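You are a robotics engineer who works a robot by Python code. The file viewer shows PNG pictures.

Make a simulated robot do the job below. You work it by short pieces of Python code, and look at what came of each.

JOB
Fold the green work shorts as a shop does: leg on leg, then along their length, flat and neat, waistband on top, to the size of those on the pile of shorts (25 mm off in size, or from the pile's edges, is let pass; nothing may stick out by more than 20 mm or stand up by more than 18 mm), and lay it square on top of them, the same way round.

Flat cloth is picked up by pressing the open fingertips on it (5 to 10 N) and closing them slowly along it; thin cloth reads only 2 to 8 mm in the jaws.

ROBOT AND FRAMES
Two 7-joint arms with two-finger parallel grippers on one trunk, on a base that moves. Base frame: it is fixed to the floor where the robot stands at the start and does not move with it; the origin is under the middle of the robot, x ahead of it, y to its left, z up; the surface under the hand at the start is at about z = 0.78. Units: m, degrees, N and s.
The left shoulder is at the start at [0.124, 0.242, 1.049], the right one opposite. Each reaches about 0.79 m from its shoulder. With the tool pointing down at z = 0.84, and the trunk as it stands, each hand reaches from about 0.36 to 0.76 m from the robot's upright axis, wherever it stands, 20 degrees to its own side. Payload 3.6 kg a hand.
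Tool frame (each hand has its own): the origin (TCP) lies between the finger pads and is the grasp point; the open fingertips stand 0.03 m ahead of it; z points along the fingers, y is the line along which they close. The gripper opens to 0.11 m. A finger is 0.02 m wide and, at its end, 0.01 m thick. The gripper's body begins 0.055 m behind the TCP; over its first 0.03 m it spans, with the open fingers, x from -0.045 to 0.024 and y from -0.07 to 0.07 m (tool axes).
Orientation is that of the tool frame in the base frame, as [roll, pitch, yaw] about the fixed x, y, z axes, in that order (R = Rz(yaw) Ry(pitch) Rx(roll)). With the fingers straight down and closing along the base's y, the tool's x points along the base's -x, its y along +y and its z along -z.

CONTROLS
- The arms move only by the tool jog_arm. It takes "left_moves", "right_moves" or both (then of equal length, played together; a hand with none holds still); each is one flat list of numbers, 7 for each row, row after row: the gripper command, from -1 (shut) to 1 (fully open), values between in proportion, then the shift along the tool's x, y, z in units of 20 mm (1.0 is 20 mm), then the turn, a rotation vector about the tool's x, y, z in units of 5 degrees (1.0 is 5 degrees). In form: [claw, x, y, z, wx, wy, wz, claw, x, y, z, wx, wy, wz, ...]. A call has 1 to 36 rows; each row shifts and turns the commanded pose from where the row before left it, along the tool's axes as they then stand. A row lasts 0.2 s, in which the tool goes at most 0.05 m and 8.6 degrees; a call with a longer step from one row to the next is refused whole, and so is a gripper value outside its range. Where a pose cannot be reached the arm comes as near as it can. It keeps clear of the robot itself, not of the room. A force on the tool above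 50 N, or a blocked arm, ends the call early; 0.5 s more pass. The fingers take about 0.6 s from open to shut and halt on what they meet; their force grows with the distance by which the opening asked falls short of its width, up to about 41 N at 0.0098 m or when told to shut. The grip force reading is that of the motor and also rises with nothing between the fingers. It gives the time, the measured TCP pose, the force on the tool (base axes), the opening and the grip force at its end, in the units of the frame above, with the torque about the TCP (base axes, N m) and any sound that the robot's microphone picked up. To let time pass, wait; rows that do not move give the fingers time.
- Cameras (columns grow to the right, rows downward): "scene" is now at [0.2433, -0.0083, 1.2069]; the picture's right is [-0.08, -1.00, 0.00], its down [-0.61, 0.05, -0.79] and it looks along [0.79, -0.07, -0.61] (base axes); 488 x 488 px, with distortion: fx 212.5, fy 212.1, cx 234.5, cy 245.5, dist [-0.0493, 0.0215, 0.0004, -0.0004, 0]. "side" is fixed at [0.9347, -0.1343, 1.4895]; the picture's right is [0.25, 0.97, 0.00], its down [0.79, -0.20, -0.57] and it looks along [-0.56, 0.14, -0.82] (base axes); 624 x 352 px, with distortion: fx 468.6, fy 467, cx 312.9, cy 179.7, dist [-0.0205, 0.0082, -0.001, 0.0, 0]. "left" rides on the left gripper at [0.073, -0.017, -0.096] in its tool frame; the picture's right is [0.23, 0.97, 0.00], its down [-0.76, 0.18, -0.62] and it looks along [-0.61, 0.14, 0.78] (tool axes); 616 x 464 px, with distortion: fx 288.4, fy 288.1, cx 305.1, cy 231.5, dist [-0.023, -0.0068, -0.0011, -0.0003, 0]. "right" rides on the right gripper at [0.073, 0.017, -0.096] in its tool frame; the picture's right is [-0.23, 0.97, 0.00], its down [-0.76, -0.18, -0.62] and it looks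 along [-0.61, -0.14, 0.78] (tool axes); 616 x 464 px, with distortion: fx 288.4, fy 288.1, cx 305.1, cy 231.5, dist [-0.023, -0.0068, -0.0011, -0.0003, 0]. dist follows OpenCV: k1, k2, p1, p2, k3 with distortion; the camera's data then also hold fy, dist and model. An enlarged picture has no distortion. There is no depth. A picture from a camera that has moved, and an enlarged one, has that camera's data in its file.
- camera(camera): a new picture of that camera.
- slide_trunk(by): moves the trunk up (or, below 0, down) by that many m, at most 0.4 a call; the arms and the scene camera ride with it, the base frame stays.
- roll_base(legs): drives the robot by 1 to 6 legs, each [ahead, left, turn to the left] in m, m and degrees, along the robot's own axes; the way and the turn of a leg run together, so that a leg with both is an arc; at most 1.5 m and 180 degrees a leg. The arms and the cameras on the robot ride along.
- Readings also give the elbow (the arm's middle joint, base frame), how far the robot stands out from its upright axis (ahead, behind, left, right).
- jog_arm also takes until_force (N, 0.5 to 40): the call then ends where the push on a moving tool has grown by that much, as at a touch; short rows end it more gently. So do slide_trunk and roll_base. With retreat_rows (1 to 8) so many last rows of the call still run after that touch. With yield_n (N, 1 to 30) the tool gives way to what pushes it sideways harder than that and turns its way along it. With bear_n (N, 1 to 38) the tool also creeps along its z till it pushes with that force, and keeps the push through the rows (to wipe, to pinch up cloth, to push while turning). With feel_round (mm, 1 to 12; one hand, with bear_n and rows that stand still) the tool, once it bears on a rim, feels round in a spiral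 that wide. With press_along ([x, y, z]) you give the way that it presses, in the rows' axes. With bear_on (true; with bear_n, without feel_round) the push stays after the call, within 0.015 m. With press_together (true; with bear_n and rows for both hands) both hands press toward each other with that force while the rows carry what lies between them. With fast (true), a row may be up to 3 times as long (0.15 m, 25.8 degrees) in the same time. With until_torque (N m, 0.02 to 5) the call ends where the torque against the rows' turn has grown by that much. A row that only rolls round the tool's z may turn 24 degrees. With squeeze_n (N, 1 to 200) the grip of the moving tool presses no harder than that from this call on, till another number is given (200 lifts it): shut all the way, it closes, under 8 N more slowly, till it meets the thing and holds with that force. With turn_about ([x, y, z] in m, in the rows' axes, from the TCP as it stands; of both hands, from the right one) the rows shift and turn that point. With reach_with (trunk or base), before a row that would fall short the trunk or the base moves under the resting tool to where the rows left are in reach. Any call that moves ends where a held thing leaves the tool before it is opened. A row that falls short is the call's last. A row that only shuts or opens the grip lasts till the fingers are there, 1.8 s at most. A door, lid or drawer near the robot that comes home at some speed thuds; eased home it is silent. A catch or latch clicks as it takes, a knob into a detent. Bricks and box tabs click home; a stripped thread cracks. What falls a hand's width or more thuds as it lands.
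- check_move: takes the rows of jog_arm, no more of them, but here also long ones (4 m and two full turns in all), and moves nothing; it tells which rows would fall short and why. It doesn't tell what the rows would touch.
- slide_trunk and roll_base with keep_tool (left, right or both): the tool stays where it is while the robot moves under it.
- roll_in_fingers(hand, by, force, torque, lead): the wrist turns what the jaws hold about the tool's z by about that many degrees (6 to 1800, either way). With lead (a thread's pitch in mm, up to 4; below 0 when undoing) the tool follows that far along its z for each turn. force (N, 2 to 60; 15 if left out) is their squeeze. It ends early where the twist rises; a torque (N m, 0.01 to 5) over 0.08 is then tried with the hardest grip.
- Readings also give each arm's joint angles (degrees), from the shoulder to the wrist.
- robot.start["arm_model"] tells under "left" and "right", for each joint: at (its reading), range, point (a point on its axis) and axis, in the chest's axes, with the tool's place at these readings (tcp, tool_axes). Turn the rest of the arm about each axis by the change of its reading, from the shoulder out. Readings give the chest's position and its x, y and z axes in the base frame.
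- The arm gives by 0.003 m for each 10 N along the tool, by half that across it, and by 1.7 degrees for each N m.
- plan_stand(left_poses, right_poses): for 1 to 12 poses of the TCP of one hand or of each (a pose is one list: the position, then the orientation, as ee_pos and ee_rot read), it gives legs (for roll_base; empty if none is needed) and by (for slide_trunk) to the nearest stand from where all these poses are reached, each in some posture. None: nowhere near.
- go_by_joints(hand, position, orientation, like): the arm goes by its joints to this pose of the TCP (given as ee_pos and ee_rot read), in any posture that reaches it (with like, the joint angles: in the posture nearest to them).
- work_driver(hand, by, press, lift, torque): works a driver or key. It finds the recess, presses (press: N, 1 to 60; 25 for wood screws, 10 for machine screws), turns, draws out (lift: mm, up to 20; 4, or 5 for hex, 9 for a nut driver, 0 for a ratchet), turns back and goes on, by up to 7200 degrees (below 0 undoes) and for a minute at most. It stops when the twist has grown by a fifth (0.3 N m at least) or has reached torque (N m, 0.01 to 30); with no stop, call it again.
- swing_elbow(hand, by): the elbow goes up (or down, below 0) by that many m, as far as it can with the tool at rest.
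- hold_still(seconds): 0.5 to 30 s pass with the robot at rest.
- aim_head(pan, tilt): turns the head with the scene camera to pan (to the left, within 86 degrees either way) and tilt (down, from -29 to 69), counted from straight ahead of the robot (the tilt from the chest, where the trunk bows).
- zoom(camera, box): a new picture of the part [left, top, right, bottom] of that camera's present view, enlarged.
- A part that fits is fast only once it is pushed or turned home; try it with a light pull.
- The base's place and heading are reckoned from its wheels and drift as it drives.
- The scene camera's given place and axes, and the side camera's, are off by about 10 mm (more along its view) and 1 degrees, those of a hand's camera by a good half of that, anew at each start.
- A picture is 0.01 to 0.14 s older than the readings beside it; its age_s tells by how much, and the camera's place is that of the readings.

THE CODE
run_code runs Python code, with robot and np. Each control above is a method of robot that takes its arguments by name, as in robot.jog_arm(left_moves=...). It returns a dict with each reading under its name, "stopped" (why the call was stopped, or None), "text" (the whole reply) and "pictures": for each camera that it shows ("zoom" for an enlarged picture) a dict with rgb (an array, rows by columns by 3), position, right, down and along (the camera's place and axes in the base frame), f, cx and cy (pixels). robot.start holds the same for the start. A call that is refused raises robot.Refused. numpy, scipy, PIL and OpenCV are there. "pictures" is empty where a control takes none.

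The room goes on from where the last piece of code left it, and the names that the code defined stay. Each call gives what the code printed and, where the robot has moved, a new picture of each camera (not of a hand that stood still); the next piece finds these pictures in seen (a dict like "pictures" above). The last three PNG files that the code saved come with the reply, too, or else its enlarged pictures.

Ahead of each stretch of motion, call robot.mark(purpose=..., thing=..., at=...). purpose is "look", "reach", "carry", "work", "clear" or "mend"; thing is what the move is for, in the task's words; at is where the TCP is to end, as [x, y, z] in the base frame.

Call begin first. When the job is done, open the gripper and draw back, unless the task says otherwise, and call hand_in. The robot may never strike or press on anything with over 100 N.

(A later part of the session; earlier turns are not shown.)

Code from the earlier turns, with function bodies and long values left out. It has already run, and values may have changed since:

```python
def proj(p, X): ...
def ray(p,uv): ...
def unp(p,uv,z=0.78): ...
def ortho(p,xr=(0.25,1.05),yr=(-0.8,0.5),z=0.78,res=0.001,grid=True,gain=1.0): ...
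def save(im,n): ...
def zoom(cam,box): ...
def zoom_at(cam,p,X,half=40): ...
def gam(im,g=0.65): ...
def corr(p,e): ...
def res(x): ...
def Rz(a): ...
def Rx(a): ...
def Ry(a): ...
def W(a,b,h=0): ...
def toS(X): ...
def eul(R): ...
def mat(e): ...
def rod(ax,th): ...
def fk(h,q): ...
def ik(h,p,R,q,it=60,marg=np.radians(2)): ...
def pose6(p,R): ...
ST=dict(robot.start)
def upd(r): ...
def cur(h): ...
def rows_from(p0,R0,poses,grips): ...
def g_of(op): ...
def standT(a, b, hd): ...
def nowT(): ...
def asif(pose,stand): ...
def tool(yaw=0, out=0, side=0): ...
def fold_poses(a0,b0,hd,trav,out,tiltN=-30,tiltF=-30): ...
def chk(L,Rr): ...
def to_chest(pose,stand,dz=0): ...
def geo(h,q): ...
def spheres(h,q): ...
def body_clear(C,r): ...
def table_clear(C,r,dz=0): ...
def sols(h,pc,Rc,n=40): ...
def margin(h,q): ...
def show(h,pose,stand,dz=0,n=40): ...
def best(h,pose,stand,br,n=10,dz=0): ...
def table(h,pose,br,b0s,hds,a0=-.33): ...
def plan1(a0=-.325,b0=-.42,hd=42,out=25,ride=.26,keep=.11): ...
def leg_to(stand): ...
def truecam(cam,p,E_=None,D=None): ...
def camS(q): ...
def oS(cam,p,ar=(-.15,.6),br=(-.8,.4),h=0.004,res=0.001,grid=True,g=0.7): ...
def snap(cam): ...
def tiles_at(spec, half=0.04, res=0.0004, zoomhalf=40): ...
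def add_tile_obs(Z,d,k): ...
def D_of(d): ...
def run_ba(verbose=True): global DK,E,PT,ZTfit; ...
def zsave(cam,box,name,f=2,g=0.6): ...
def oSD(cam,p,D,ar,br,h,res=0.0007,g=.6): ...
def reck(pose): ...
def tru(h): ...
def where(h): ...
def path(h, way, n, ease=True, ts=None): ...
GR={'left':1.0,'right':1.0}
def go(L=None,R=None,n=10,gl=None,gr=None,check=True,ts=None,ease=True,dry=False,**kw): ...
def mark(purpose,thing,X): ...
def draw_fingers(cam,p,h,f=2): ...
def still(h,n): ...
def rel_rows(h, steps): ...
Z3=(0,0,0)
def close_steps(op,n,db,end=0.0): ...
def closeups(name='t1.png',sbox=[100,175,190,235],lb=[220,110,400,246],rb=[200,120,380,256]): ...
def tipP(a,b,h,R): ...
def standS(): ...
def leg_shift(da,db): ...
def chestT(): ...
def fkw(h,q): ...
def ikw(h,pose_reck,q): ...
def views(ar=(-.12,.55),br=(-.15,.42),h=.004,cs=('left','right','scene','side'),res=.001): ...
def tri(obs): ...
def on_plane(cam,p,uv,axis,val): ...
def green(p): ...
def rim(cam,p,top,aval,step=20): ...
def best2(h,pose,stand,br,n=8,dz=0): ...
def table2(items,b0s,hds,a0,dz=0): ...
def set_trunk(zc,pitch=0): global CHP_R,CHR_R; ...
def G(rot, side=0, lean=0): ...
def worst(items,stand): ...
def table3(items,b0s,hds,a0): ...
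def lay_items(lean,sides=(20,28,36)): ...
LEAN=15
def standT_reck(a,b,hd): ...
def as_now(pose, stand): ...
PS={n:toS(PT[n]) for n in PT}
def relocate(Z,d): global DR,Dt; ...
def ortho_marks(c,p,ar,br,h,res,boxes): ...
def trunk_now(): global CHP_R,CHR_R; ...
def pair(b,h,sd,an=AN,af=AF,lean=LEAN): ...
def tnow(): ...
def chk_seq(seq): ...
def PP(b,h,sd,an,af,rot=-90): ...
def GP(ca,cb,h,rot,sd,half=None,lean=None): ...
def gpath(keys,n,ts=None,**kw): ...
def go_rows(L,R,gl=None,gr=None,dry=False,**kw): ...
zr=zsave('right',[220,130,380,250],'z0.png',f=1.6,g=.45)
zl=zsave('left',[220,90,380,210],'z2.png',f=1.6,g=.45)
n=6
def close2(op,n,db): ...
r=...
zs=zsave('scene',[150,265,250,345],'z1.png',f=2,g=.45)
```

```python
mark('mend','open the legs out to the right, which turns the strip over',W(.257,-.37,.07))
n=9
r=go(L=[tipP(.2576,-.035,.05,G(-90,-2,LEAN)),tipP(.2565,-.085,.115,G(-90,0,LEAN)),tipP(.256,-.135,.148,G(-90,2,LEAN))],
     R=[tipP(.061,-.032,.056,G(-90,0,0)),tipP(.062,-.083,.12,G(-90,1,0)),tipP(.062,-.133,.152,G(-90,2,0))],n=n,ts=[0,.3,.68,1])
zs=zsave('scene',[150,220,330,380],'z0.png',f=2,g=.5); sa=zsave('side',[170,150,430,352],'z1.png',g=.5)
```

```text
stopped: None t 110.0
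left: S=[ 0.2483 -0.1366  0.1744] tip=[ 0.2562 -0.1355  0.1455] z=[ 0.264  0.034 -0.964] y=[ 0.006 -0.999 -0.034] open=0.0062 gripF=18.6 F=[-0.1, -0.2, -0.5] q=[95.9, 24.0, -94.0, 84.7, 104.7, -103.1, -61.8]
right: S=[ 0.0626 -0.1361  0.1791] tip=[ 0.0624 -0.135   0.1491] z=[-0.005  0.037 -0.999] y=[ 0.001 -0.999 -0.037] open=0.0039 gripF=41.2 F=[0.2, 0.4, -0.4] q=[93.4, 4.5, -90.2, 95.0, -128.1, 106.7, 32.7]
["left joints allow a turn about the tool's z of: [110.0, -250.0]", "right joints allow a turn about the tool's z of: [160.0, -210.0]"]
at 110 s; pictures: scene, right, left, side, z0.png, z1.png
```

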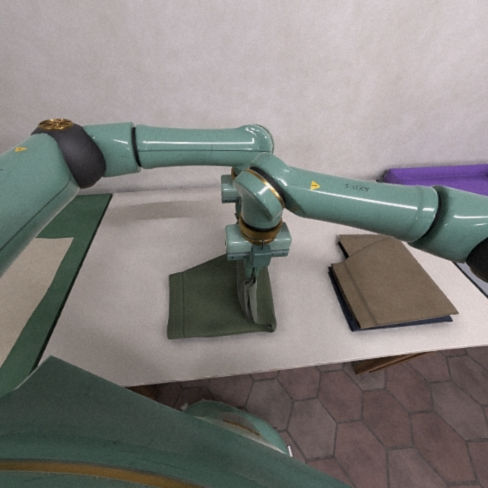

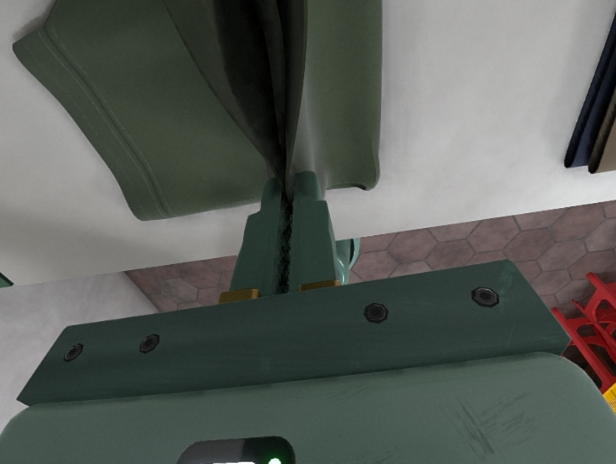

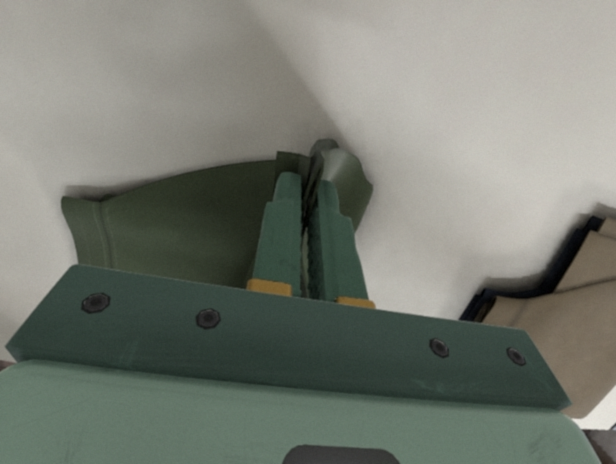

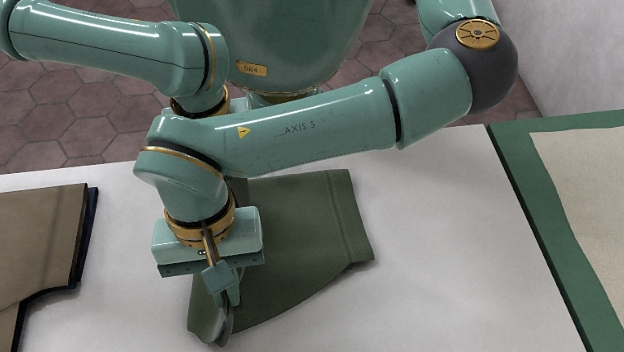

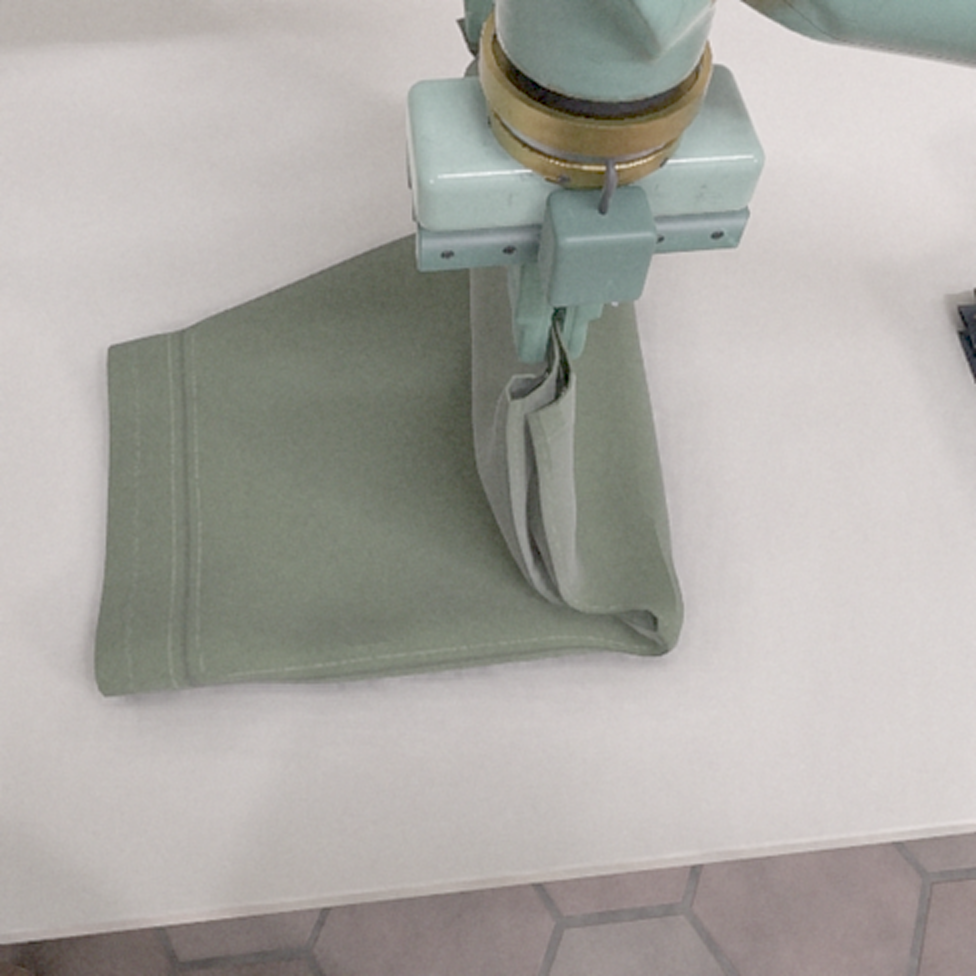

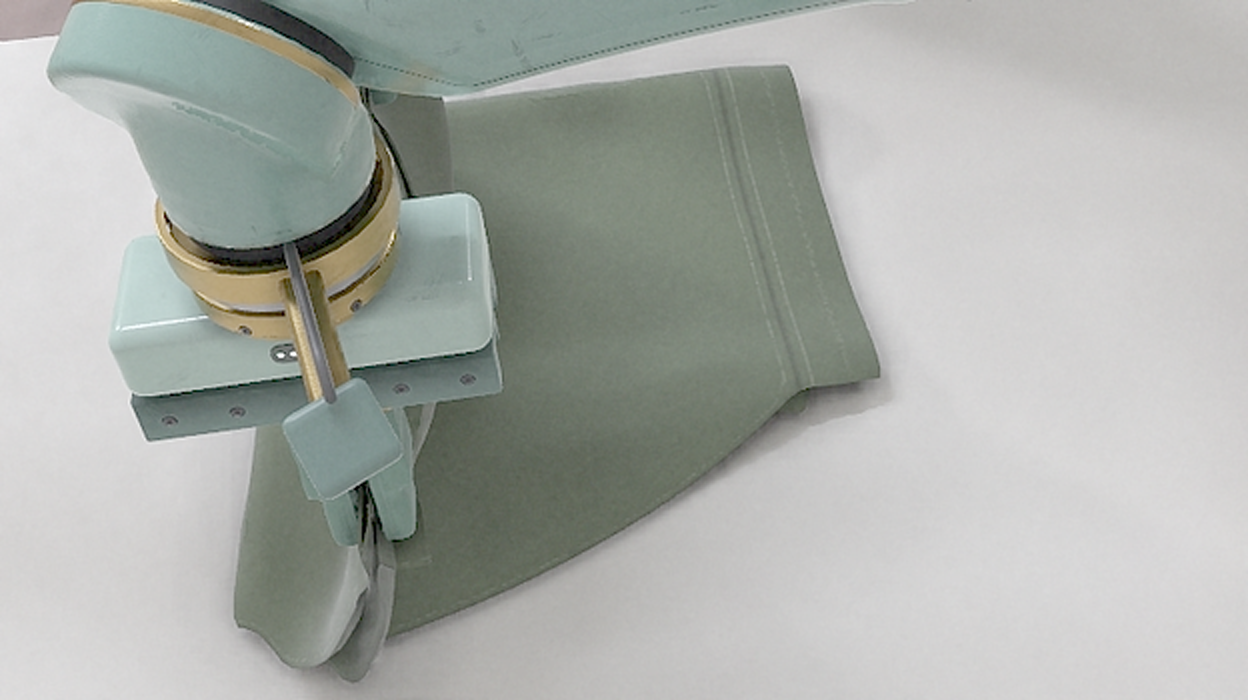

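```python
r=upd(robot.roll_base(legs=[leg_shift(0,-.16)])); print(r['stopped'],standS())
for h in['left','right']: print(where(h))
trunk_now()
pl_=toS(tru('left')[0]+0.03*tru('left')[1][:,2]); pr_=toS(tru('right')[0]+0.03*tru('right')[1][:,2])
endL=tipP(.256,-.385,.042,G(-90,7,LEAN)); endR=tipP(.062,-.385,.046,G(-90,7,0))
w=worst([('left',endL),('right',endR)],tnow()); print(w)
if w[0]>8:
    r=go(L=[tipP(.256,-.35,.10,G(-90,5,LEAN)),endL],R=[tipP(.062,-.35,.104,G(-90,5,0)),endR],n=8,ts=[0,.5,1])
zs=zsave('scene',[110,200,340,400],'z0.png',f=2,g=.5); sa=zsave('side',[40,150,400,352],'z1.png',g=.5)
```

```text
None (array([-0.3367, -0.1838]), np.float64(-23.709674965509734))
left: S=[ 0.247 -0.298  0.174] tip=[ 0.2549 -0.297   0.1451] z=[ 0.264  0.033 -0.964] y=[ 0.004 -0.999 -0.034] open=0.0062 gripF=18.9 F=[-0.4, 0.1, -0.5] q=[95.9, 24.0, -94.0, 84.7, 104.6, -103.1, -61.8]
right: S=[ 0.0614 -0.2977  0.1788] tip=[ 0.0613 -0.2966  0.1488] z=[-0.005  0.037 -0.999] y=[-0.    -0.999 -0.037] open=0.0039 gripF=40.9 F=[0.3, 0.0, -0.4] q=[93.4, 4.5, -90.3, 95.0, -128.1, 106.7, 32.7]
[np.float64(18.713762108208464), np.float64(35.45694472358469)]
stopped: None t 114.4
left: S=[ 0.2478 -0.3873  0.0713] tip=[ 0.2555 -0.3839  0.0425] z=[ 0.256  0.115 -0.96 ] y=[-0.003 -0.993 -0.12 ] open=0.0062 gripF=19.1 F=[-0.3, 0.4, -0.1] q=[84.4, -1.9, -94.9, 45.6, 94.8, -95.0, -76.3]
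right: S=[ 0.062  -0.388   0.0753] tip=[ 0.0621 -0.3845  0.0455] z=[ 0.002  0.117 -0.993] y=[ 0.    -0.993 -0.117] open=0.0039 gripF=40.9 F=[0.2, 0.6, -0.4] q=[81.5, 19.3, -93.4, 94.8, -130.5, 92.0, 25.2]
["left joints allow a turn about the tool's z of: [90.0, -250.0]", "right joints allow a turn about the tool's z of: [170.0, -210.0]"]
at 115 s; pictures: scene, right, left, side, z0.png, z1.png
```

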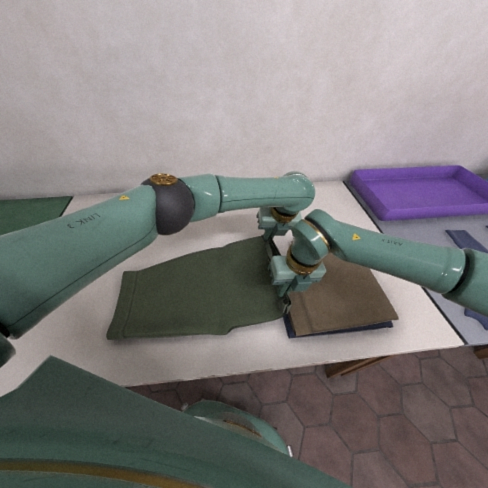

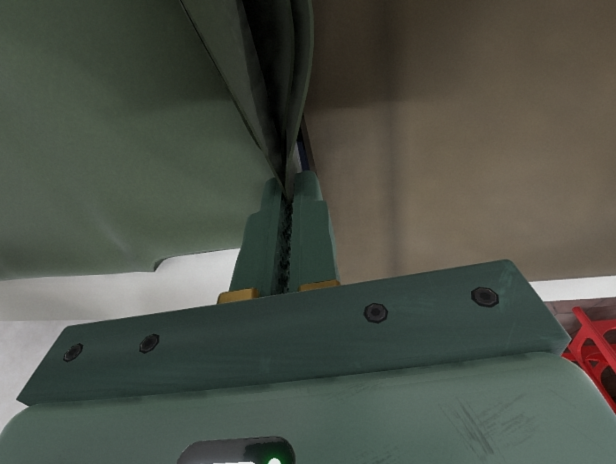

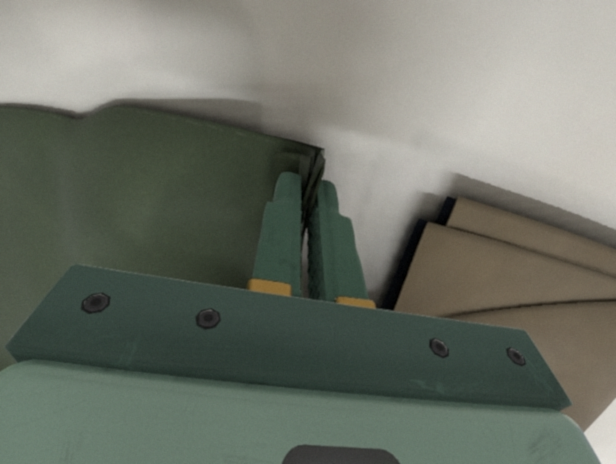

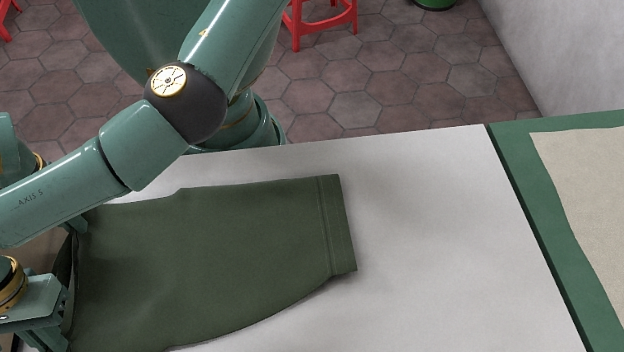

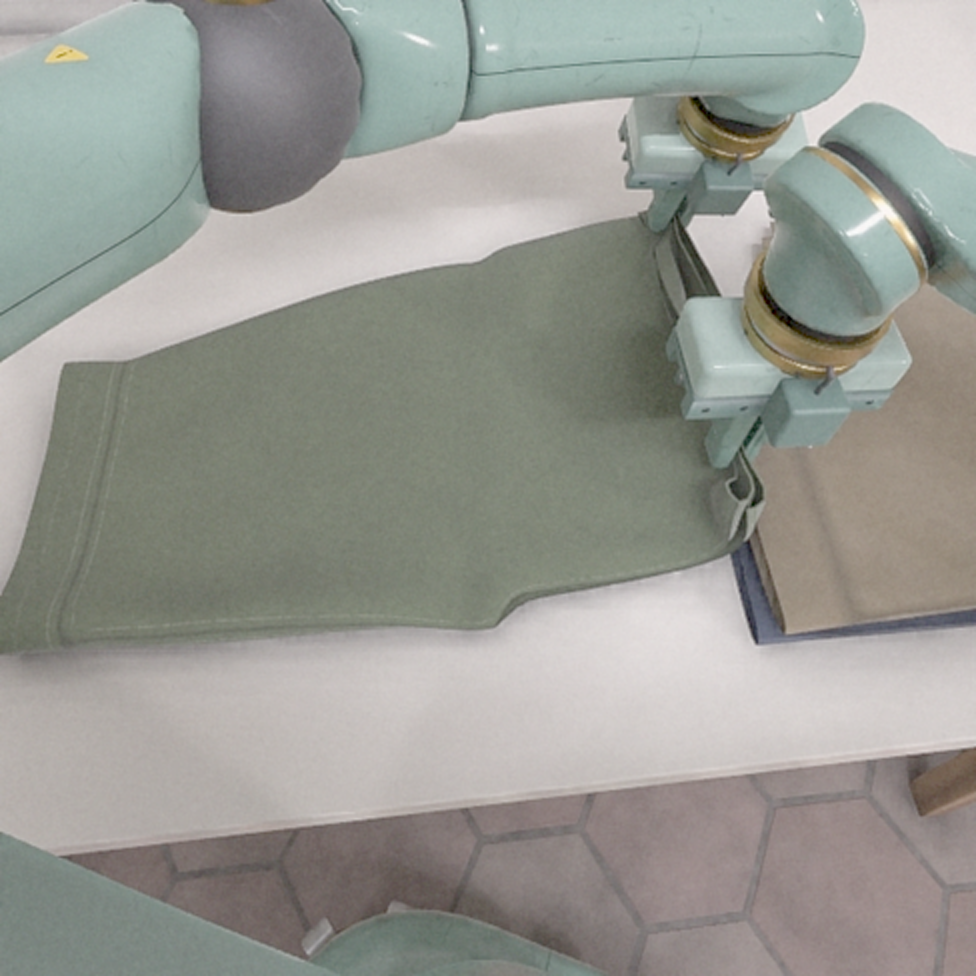

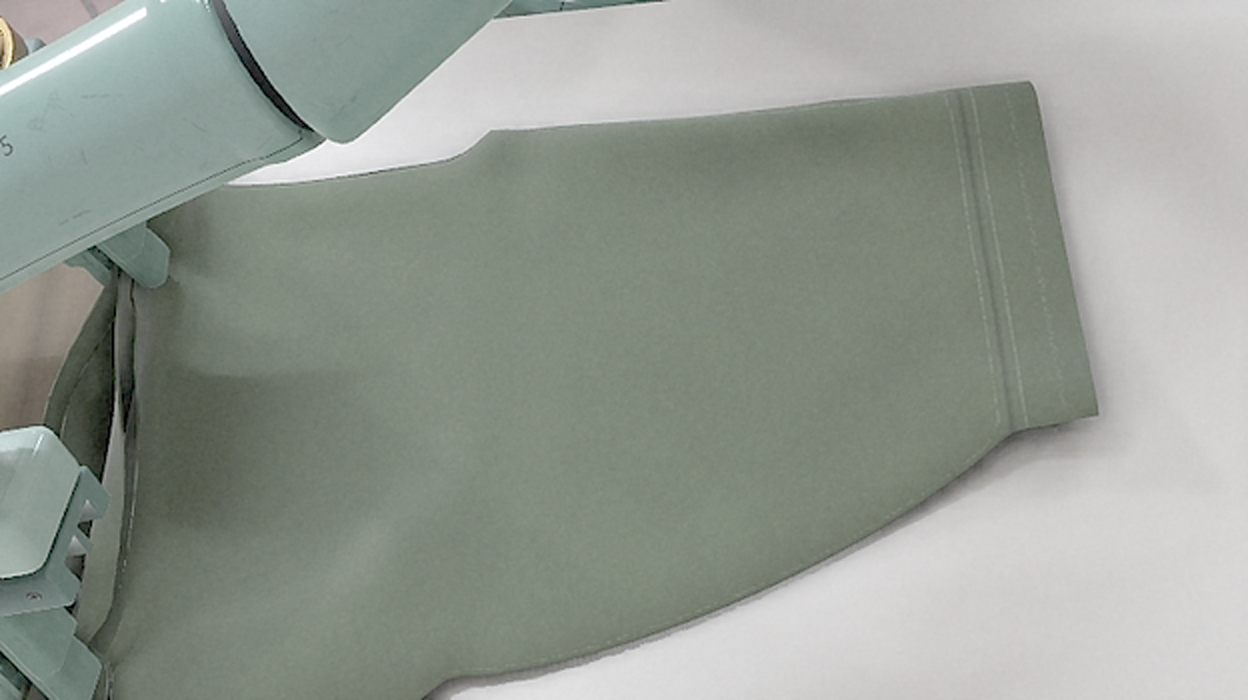

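```python
mark('clear','green work shorts',W(.228,-.228,.10))
n=15
ops=[.012,.022,.032,.042,.052,.060,.064]+[.064]*8
gl=[g_of(o) for o in ops]
r=go(L=[tipP(.2555,-.387,.05,G(-90,7,LEAN)),tipP(.254,-.388,.085,G(-90,5,LEAN)),tipP(.243,-.31,.11,G(-90,2,LEAN)),tipP(.228,-.228,.08,G(-90,0,LEAN))],
     R=[tipP(.062,-.387,.053,G(-90,7,0)),tipP(.058,-.388,.088,G(-90,5,0)),tipP(.037,-.31,.113,G(-90,2,0)),tipP(.013,-.228,.083,G(-90,0,0))],n=n,ts=[0,.18,.42,.7,1],gl=gl,gr=gl)
if r:
    Pn=views((-.1,.36),(-.50,.10),.008)
    zs=zsave('scene',[95,200,345,400],'z0.png',f=2.4,g=.5)
```

```text
stopped: None t 118.1
left: S=[ 0.2193 -0.2283  0.109 ] tip=[ 0.2272 -0.2282  0.08  ] z=[ 0.262  0.002 -0.965] y=[ 0.002 -1.    -0.002] open=0.0644 gripF=0.0 F=[0.2, -0.2, 0.1] q=[88.0, 37.2, -95.8, 100.9, 92.7, -95.7, -59.3]
right: S=[ 0.0128 -0.2278  0.1145] tip=[ 0.0127 -0.2277  0.0845] z=[-0.005  0.003 -1.   ] y=[ 0.002 -1.    -0.003] open=0.064 gripF=0.1 F=[-0.1, -0.3, -0.3] q=[86.1, -5.1, -96.7, 96.7, -135.4, 103.8, 46.4]
["left joints allow a turn about the tool's z of: [110.0, -230.0]", "right joints allow a turn about the tool's z of: [140.0, -230.0]"]
at 118 s; pictures: scene, right, left, side, t1.png, t2.png, z0.png
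```

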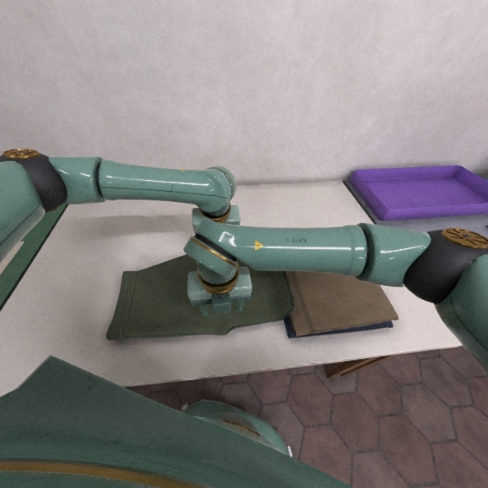

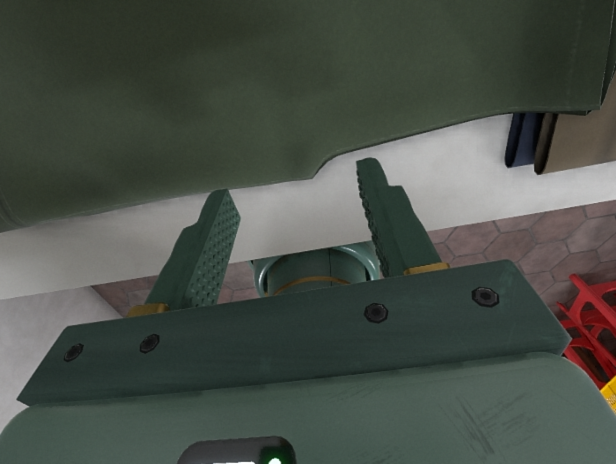

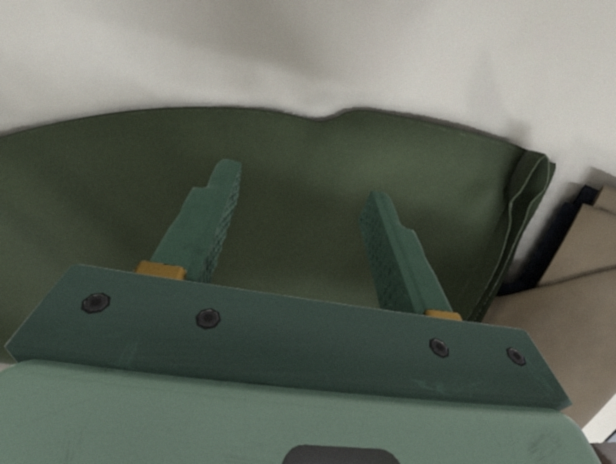

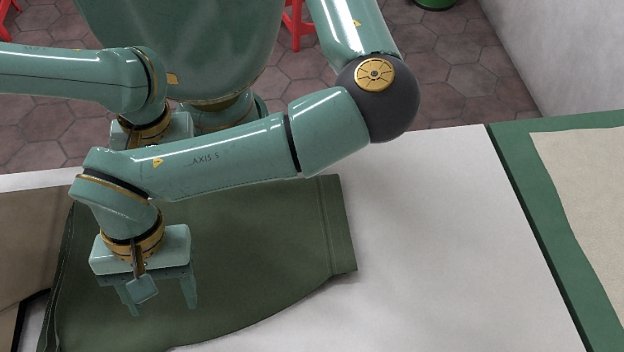

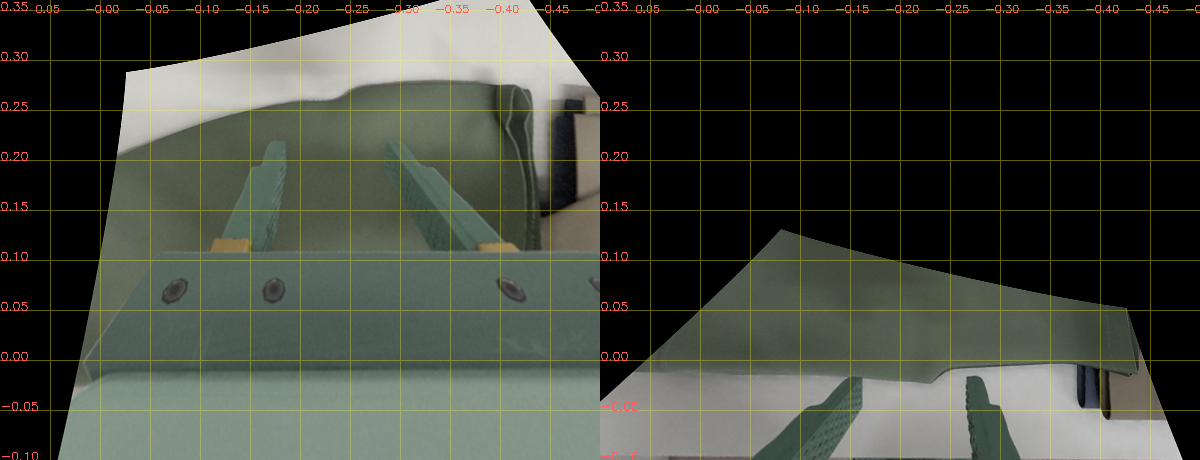

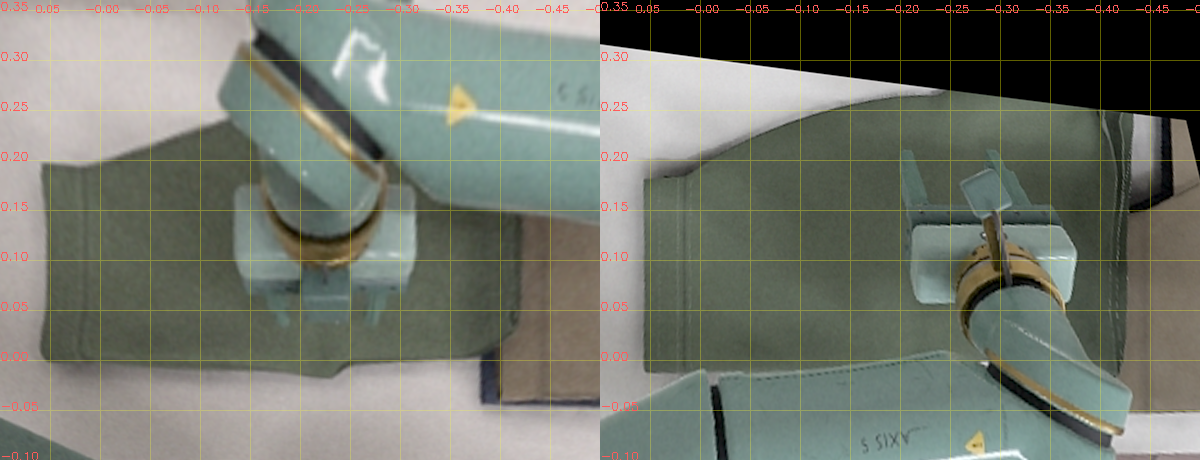

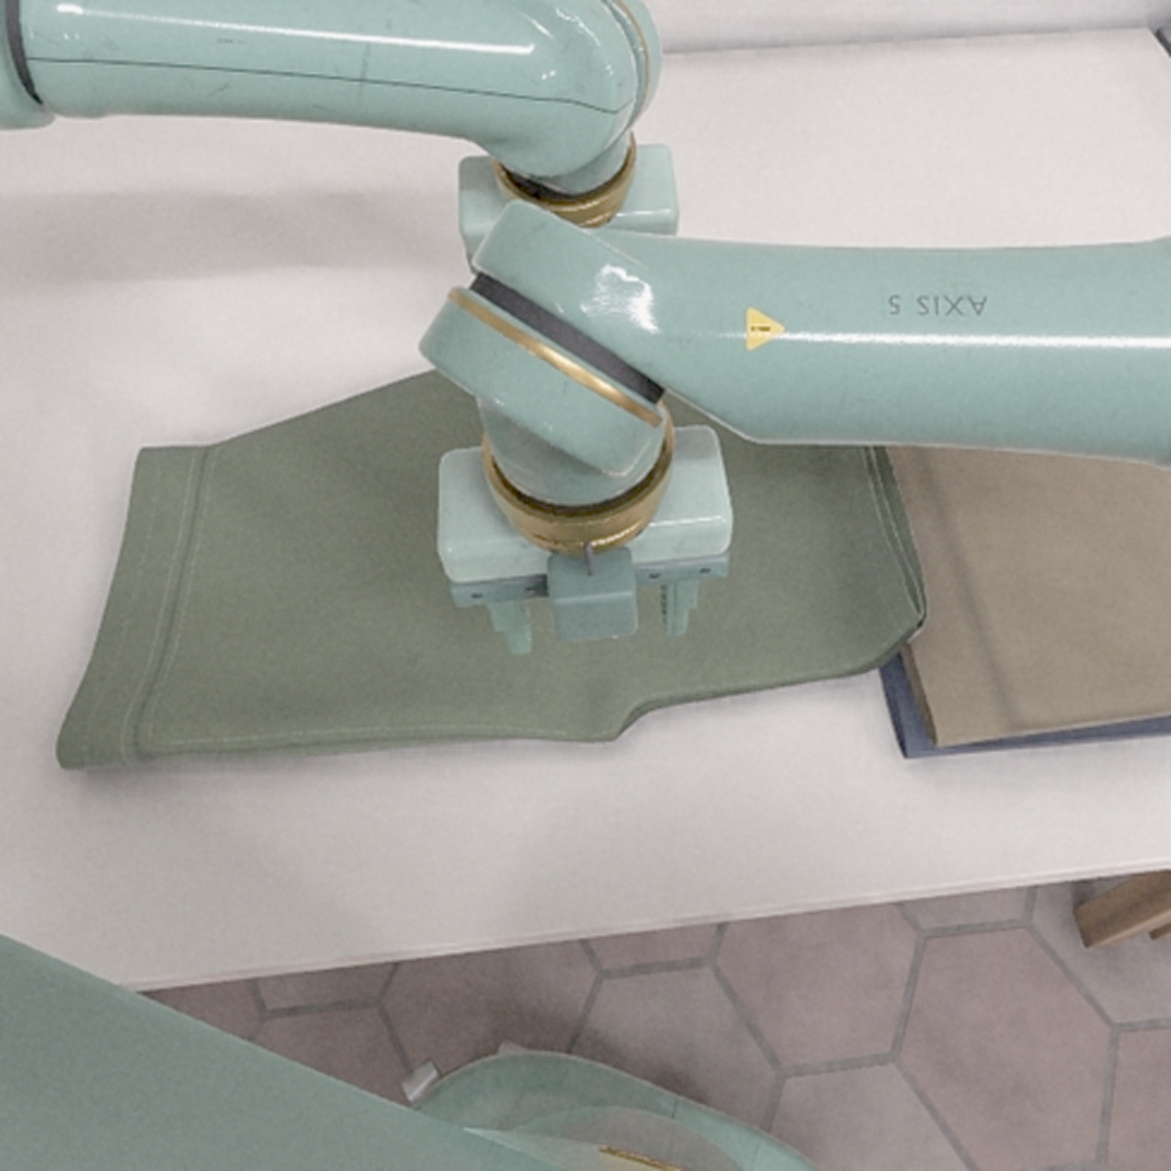

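```python
zl=zsave('left',[440,120,600,330],'z0.png',f=1.6,g=.5)
za=zsave('side',[10,270,120,352],'z1.png',f=1.6,g=.5)
# near waist corner of the tan pair, known from the start pictures
spec=[('left','tanH1',PS['tanH1']),('left','tanH2',PS['tanH2']),('scene','navyN',(-.043,-.368,.003)),('right','navyN',(-.043,-.368,.003)),('side','navyN',(-.043,-.368,.003)),
      ('scene','wN',(-.005,.055,.012)),('side','wN',(-.005,.055,.012)),('scene','wF',(.19,.055,.015)),('side','wF',(.19,.055,.015)),('right','crotch',(-.015,-.235,.008)),('scene','crotch',(-.015,-.235,.008)),('left','notch',(.26,-.235,.006))]
im,Z3_=tiles_at(spec); save(im,'t1.png')
```

```text
at 118 s; pictures: z0.png, z1.png, t1.png
```

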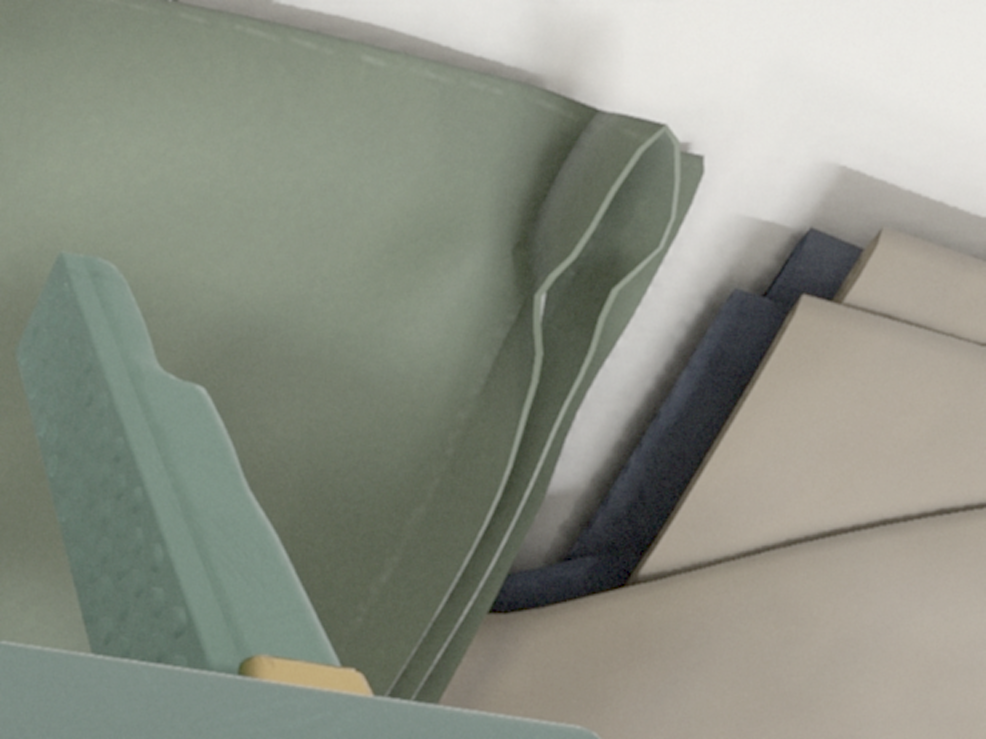

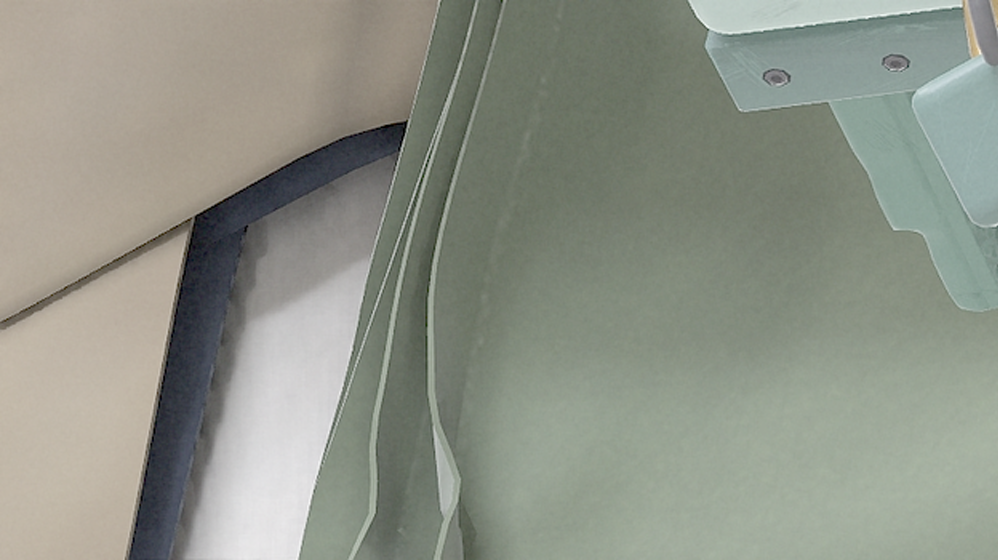

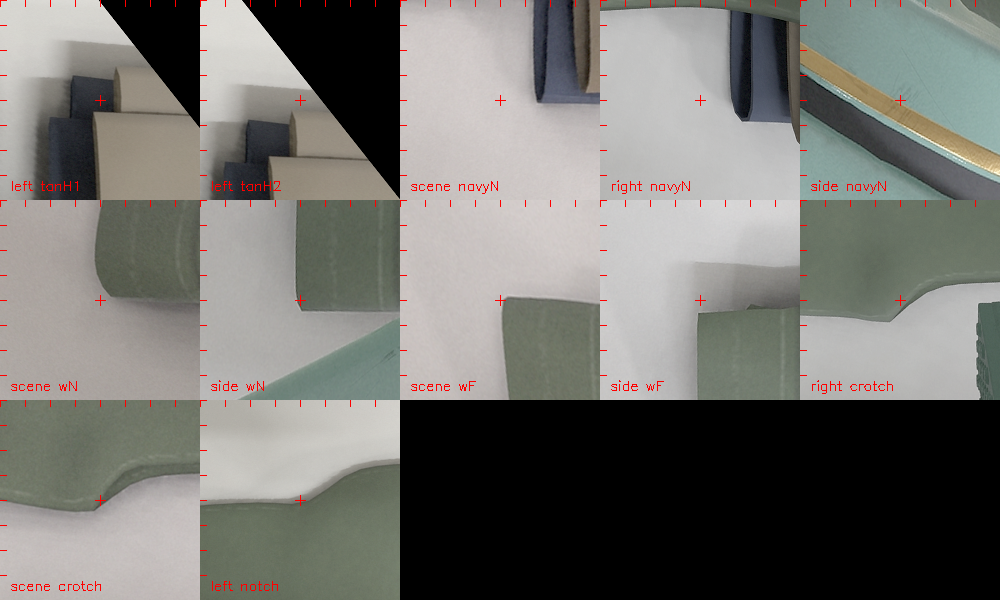

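```python
mark('reach','green work shorts, at the line of the cross fold',W(.225,-.223,.035))
r=go(L=[tipP(.225,-.2225,.019,G(-90,0,LEAN))],R=[tipP(.012,-.2225,.018,G(-90,0,0))],n=6)
if r:
    r=upd(robot.jog_arm(left_moves=still('left',8),right_moves=still('right',8),bear_n=9))
    for h in['left','right']: print(where(h),r[h+'_wrist_torque'])
    closeups(sbox=[60,220,260,340],lb=[180,90,440,286],rb=[170,90,430,286])
```

```text
stopped: None t 119.8
left: S=[ 0.2174 -0.2231  0.0475] tip=[ 0.2253 -0.223   0.0185] z=[ 0.262  0.004 -0.965] y=[ 0.002 -1.    -0.003] open=0.0644 gripF=0.1 F=[0.0, 0.0, 0.2] q=[80.8, 36.0, -96.9, 96.5, 83.6, -89.1, -61.9]
right: S=[ 0.0118 -0.2226  0.048 ] tip=[ 0.0118 -0.2226  0.018 ] z=[ 0.002  0.002 -1.   ] y=[-0.    -1.    -0.002] open=0.064 gripF=0.0 F=[0.3, 0.0, -0.2] q=[78.3, -6.3, -101.4, 91.0, -140.7, 98.2, 47.0]
["left joints allow a turn about the tool's z of: [110.0, -230.0]", "right joints allow a turn about the tool's z of: [140.0, -230.0]"]
left: S=[ 0.2206 -0.2232  0.0361] tip=[ 0.2284 -0.2231  0.0071] z=[ 0.26   0.004 -0.965] y=[ 0.002 -1.    -0.003] open=0.0644 gripF=0.1 F=[-3.0, 0.6, 8.3] q=[79.4, 35.3, -96.9, 94.2, 82.2, -87.2, -63.7] [0.07, 0.1, 0.01]
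right: S=[ 0.012  -0.2222  0.0396] tip=[ 0.0122 -0.2221  0.0096] z=[ 0.005  0.005 -1.   ] y=[-0.    -1.    -0.005] open=0.064 gripF=0.0 F=[0.2, -2.2, 8.8] q=[77.2, -6.3, -101.8, 89.9, -141.2, 97.0, 46.9] [0.11, 0.05, 0.01]
at 122 s; pictures: scene, right, left, side, t1.png
```

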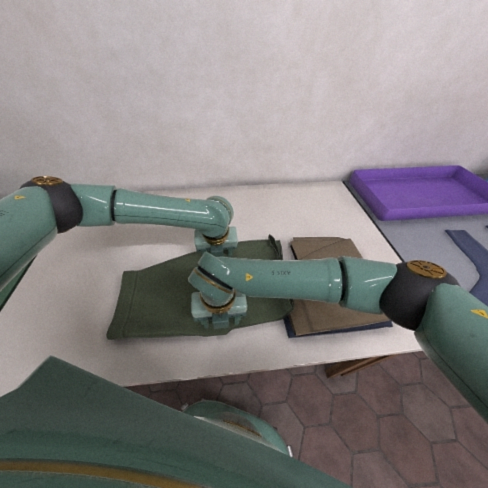

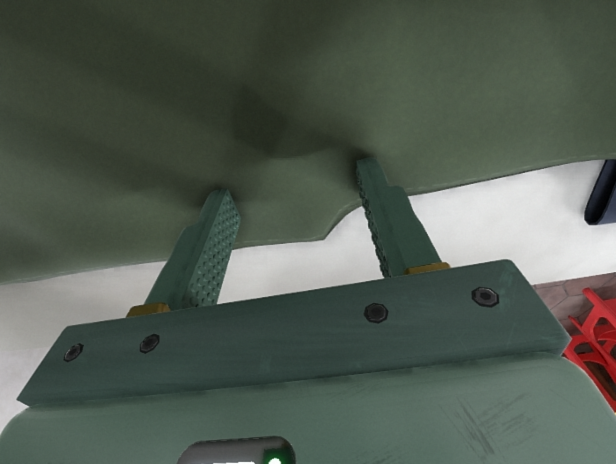

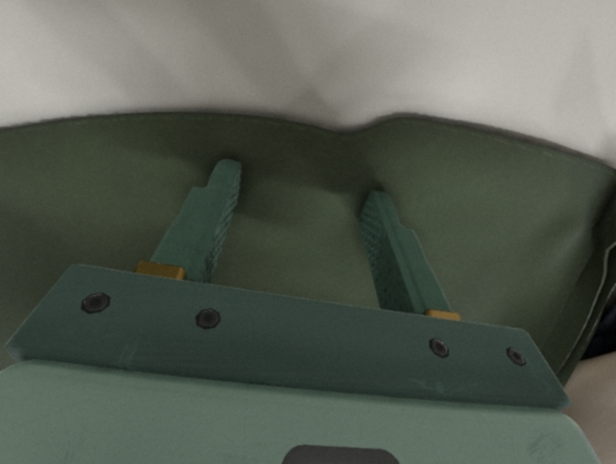

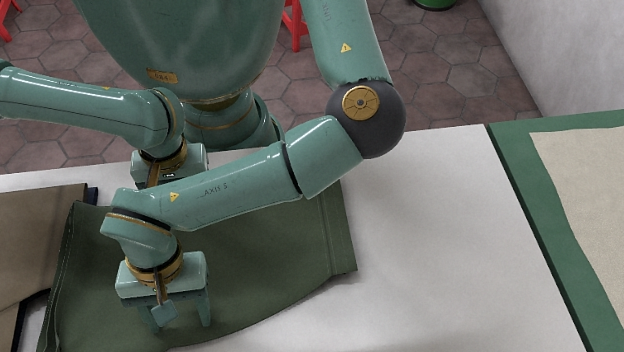

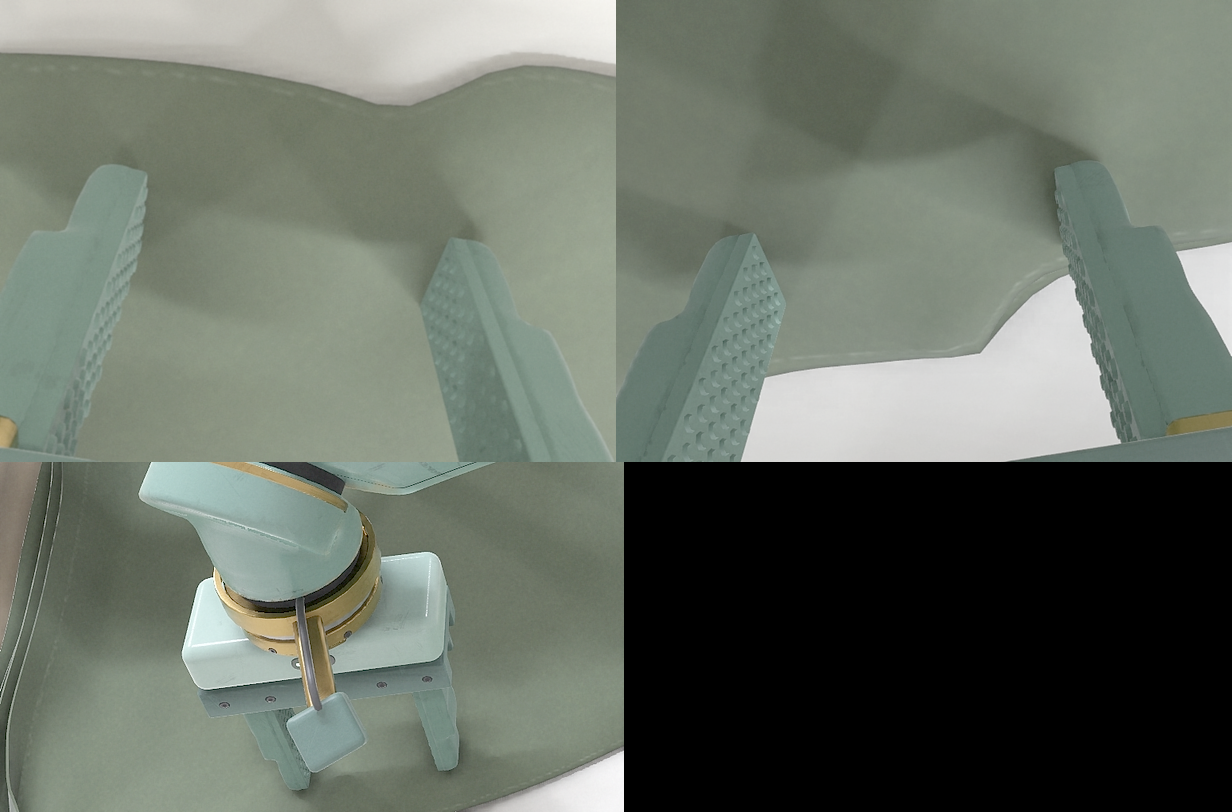

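```python
ops=list(np.linspace(.064,.016,10)[1:])+[0.0]
cl=[(g_of(o),Z3,Z3) for o in ops]+[(-1,Z3,Z3)]
r=upd(robot.jog_arm(left_moves=rel_rows('left',cl),right_moves=rel_rows('right',cl),bear_n=9)); GR.update(left=-1,right=-1); print(r['stopped'])
for h in['left','right']: print(where(h),r[h+'_wrist_torque'])
closeups('t2.png',sbox=[60,220,260,340],lb=[200,70,420,236],rb=[180,90,400,256])
if min(ST['left_opening'],ST['right_opening'])>0.006:
    mark('work','fold the green shorts along their length by lifting them at the fold line',W(.225,-.223,.33))
    r=go(L=[tipP(.2265,-.223,.075,G(-90,0,LEAN))],R=[tipP(.0135,-.2225,.078,G(-90,0,0))],n=7)
    closeups(sbox=[40,190,300,352],lb=[170,30,450,241],rb=[160,70,420,266])
    zs=zsave('scene',[110,210,310,370],'z0.png',f=2,g=.5)
```

```text
None
left: S=[ 0.2204 -0.2234  0.0363] tip=[ 0.2281 -0.2234  0.0073] z=[ 0.257 -0.    -0.966] y=[-0. -1.  0.] open=0.007 gripF=20.9 F=[-3.4, 0.7, 9.6] q=[79.3, 35.4, -96.7, 94.1, 82.3, -87.2, -64.0] [0.04, 0.1, -0.01]
right: S=[ 0.0131 -0.2227  0.0442] tip=[ 0.0134 -0.2225  0.0142] z=[ 0.009  0.005 -1.   ] y=[ 0.003 -1.    -0.005] open=0.0074 gripF=34.2 F=[2.2, -1.6, 8.0] q=[77.9, -6.3, -101.7, 90.4, -140.9, 97.3, 46.9] [-0.02, -0.04, 0.02]
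stopped: None t 134.6
left: S=[ 0.2205 -0.2221  0.0997] tip=[ 0.2283 -0.222   0.0707] z=[ 0.259  0.002 -0.966] y=[ 0.002 -1.    -0.002] open=0.0066 gripF=19.4 F=[-0.5, -0.1, -0.6] q=[86.3, 38.1, -95.1, 100.8, 91.3, -95.1, -60.3]
right: S=[ 0.013  -0.2221  0.1046] tip=[ 0.0129 -0.2221  0.0746] z=[-0.003  0.    -1.   ] y=[-0.004 -1.     0.   ] open=0.007 gripF=32.4 F=[0.4, -0.1, -0.7] q=[84.9, -6.1, -97.4, 95.3, -136.3, 103.3, 46.9]
["left joints allow a turn about the tool's z of: [110.0, -230.0]", "right joints allow a turn about the tool's z of: [140.0, -230.0]"]
at 135 s; pictures: scene, right, left, side, t2.png, t1.png, z0.png
```

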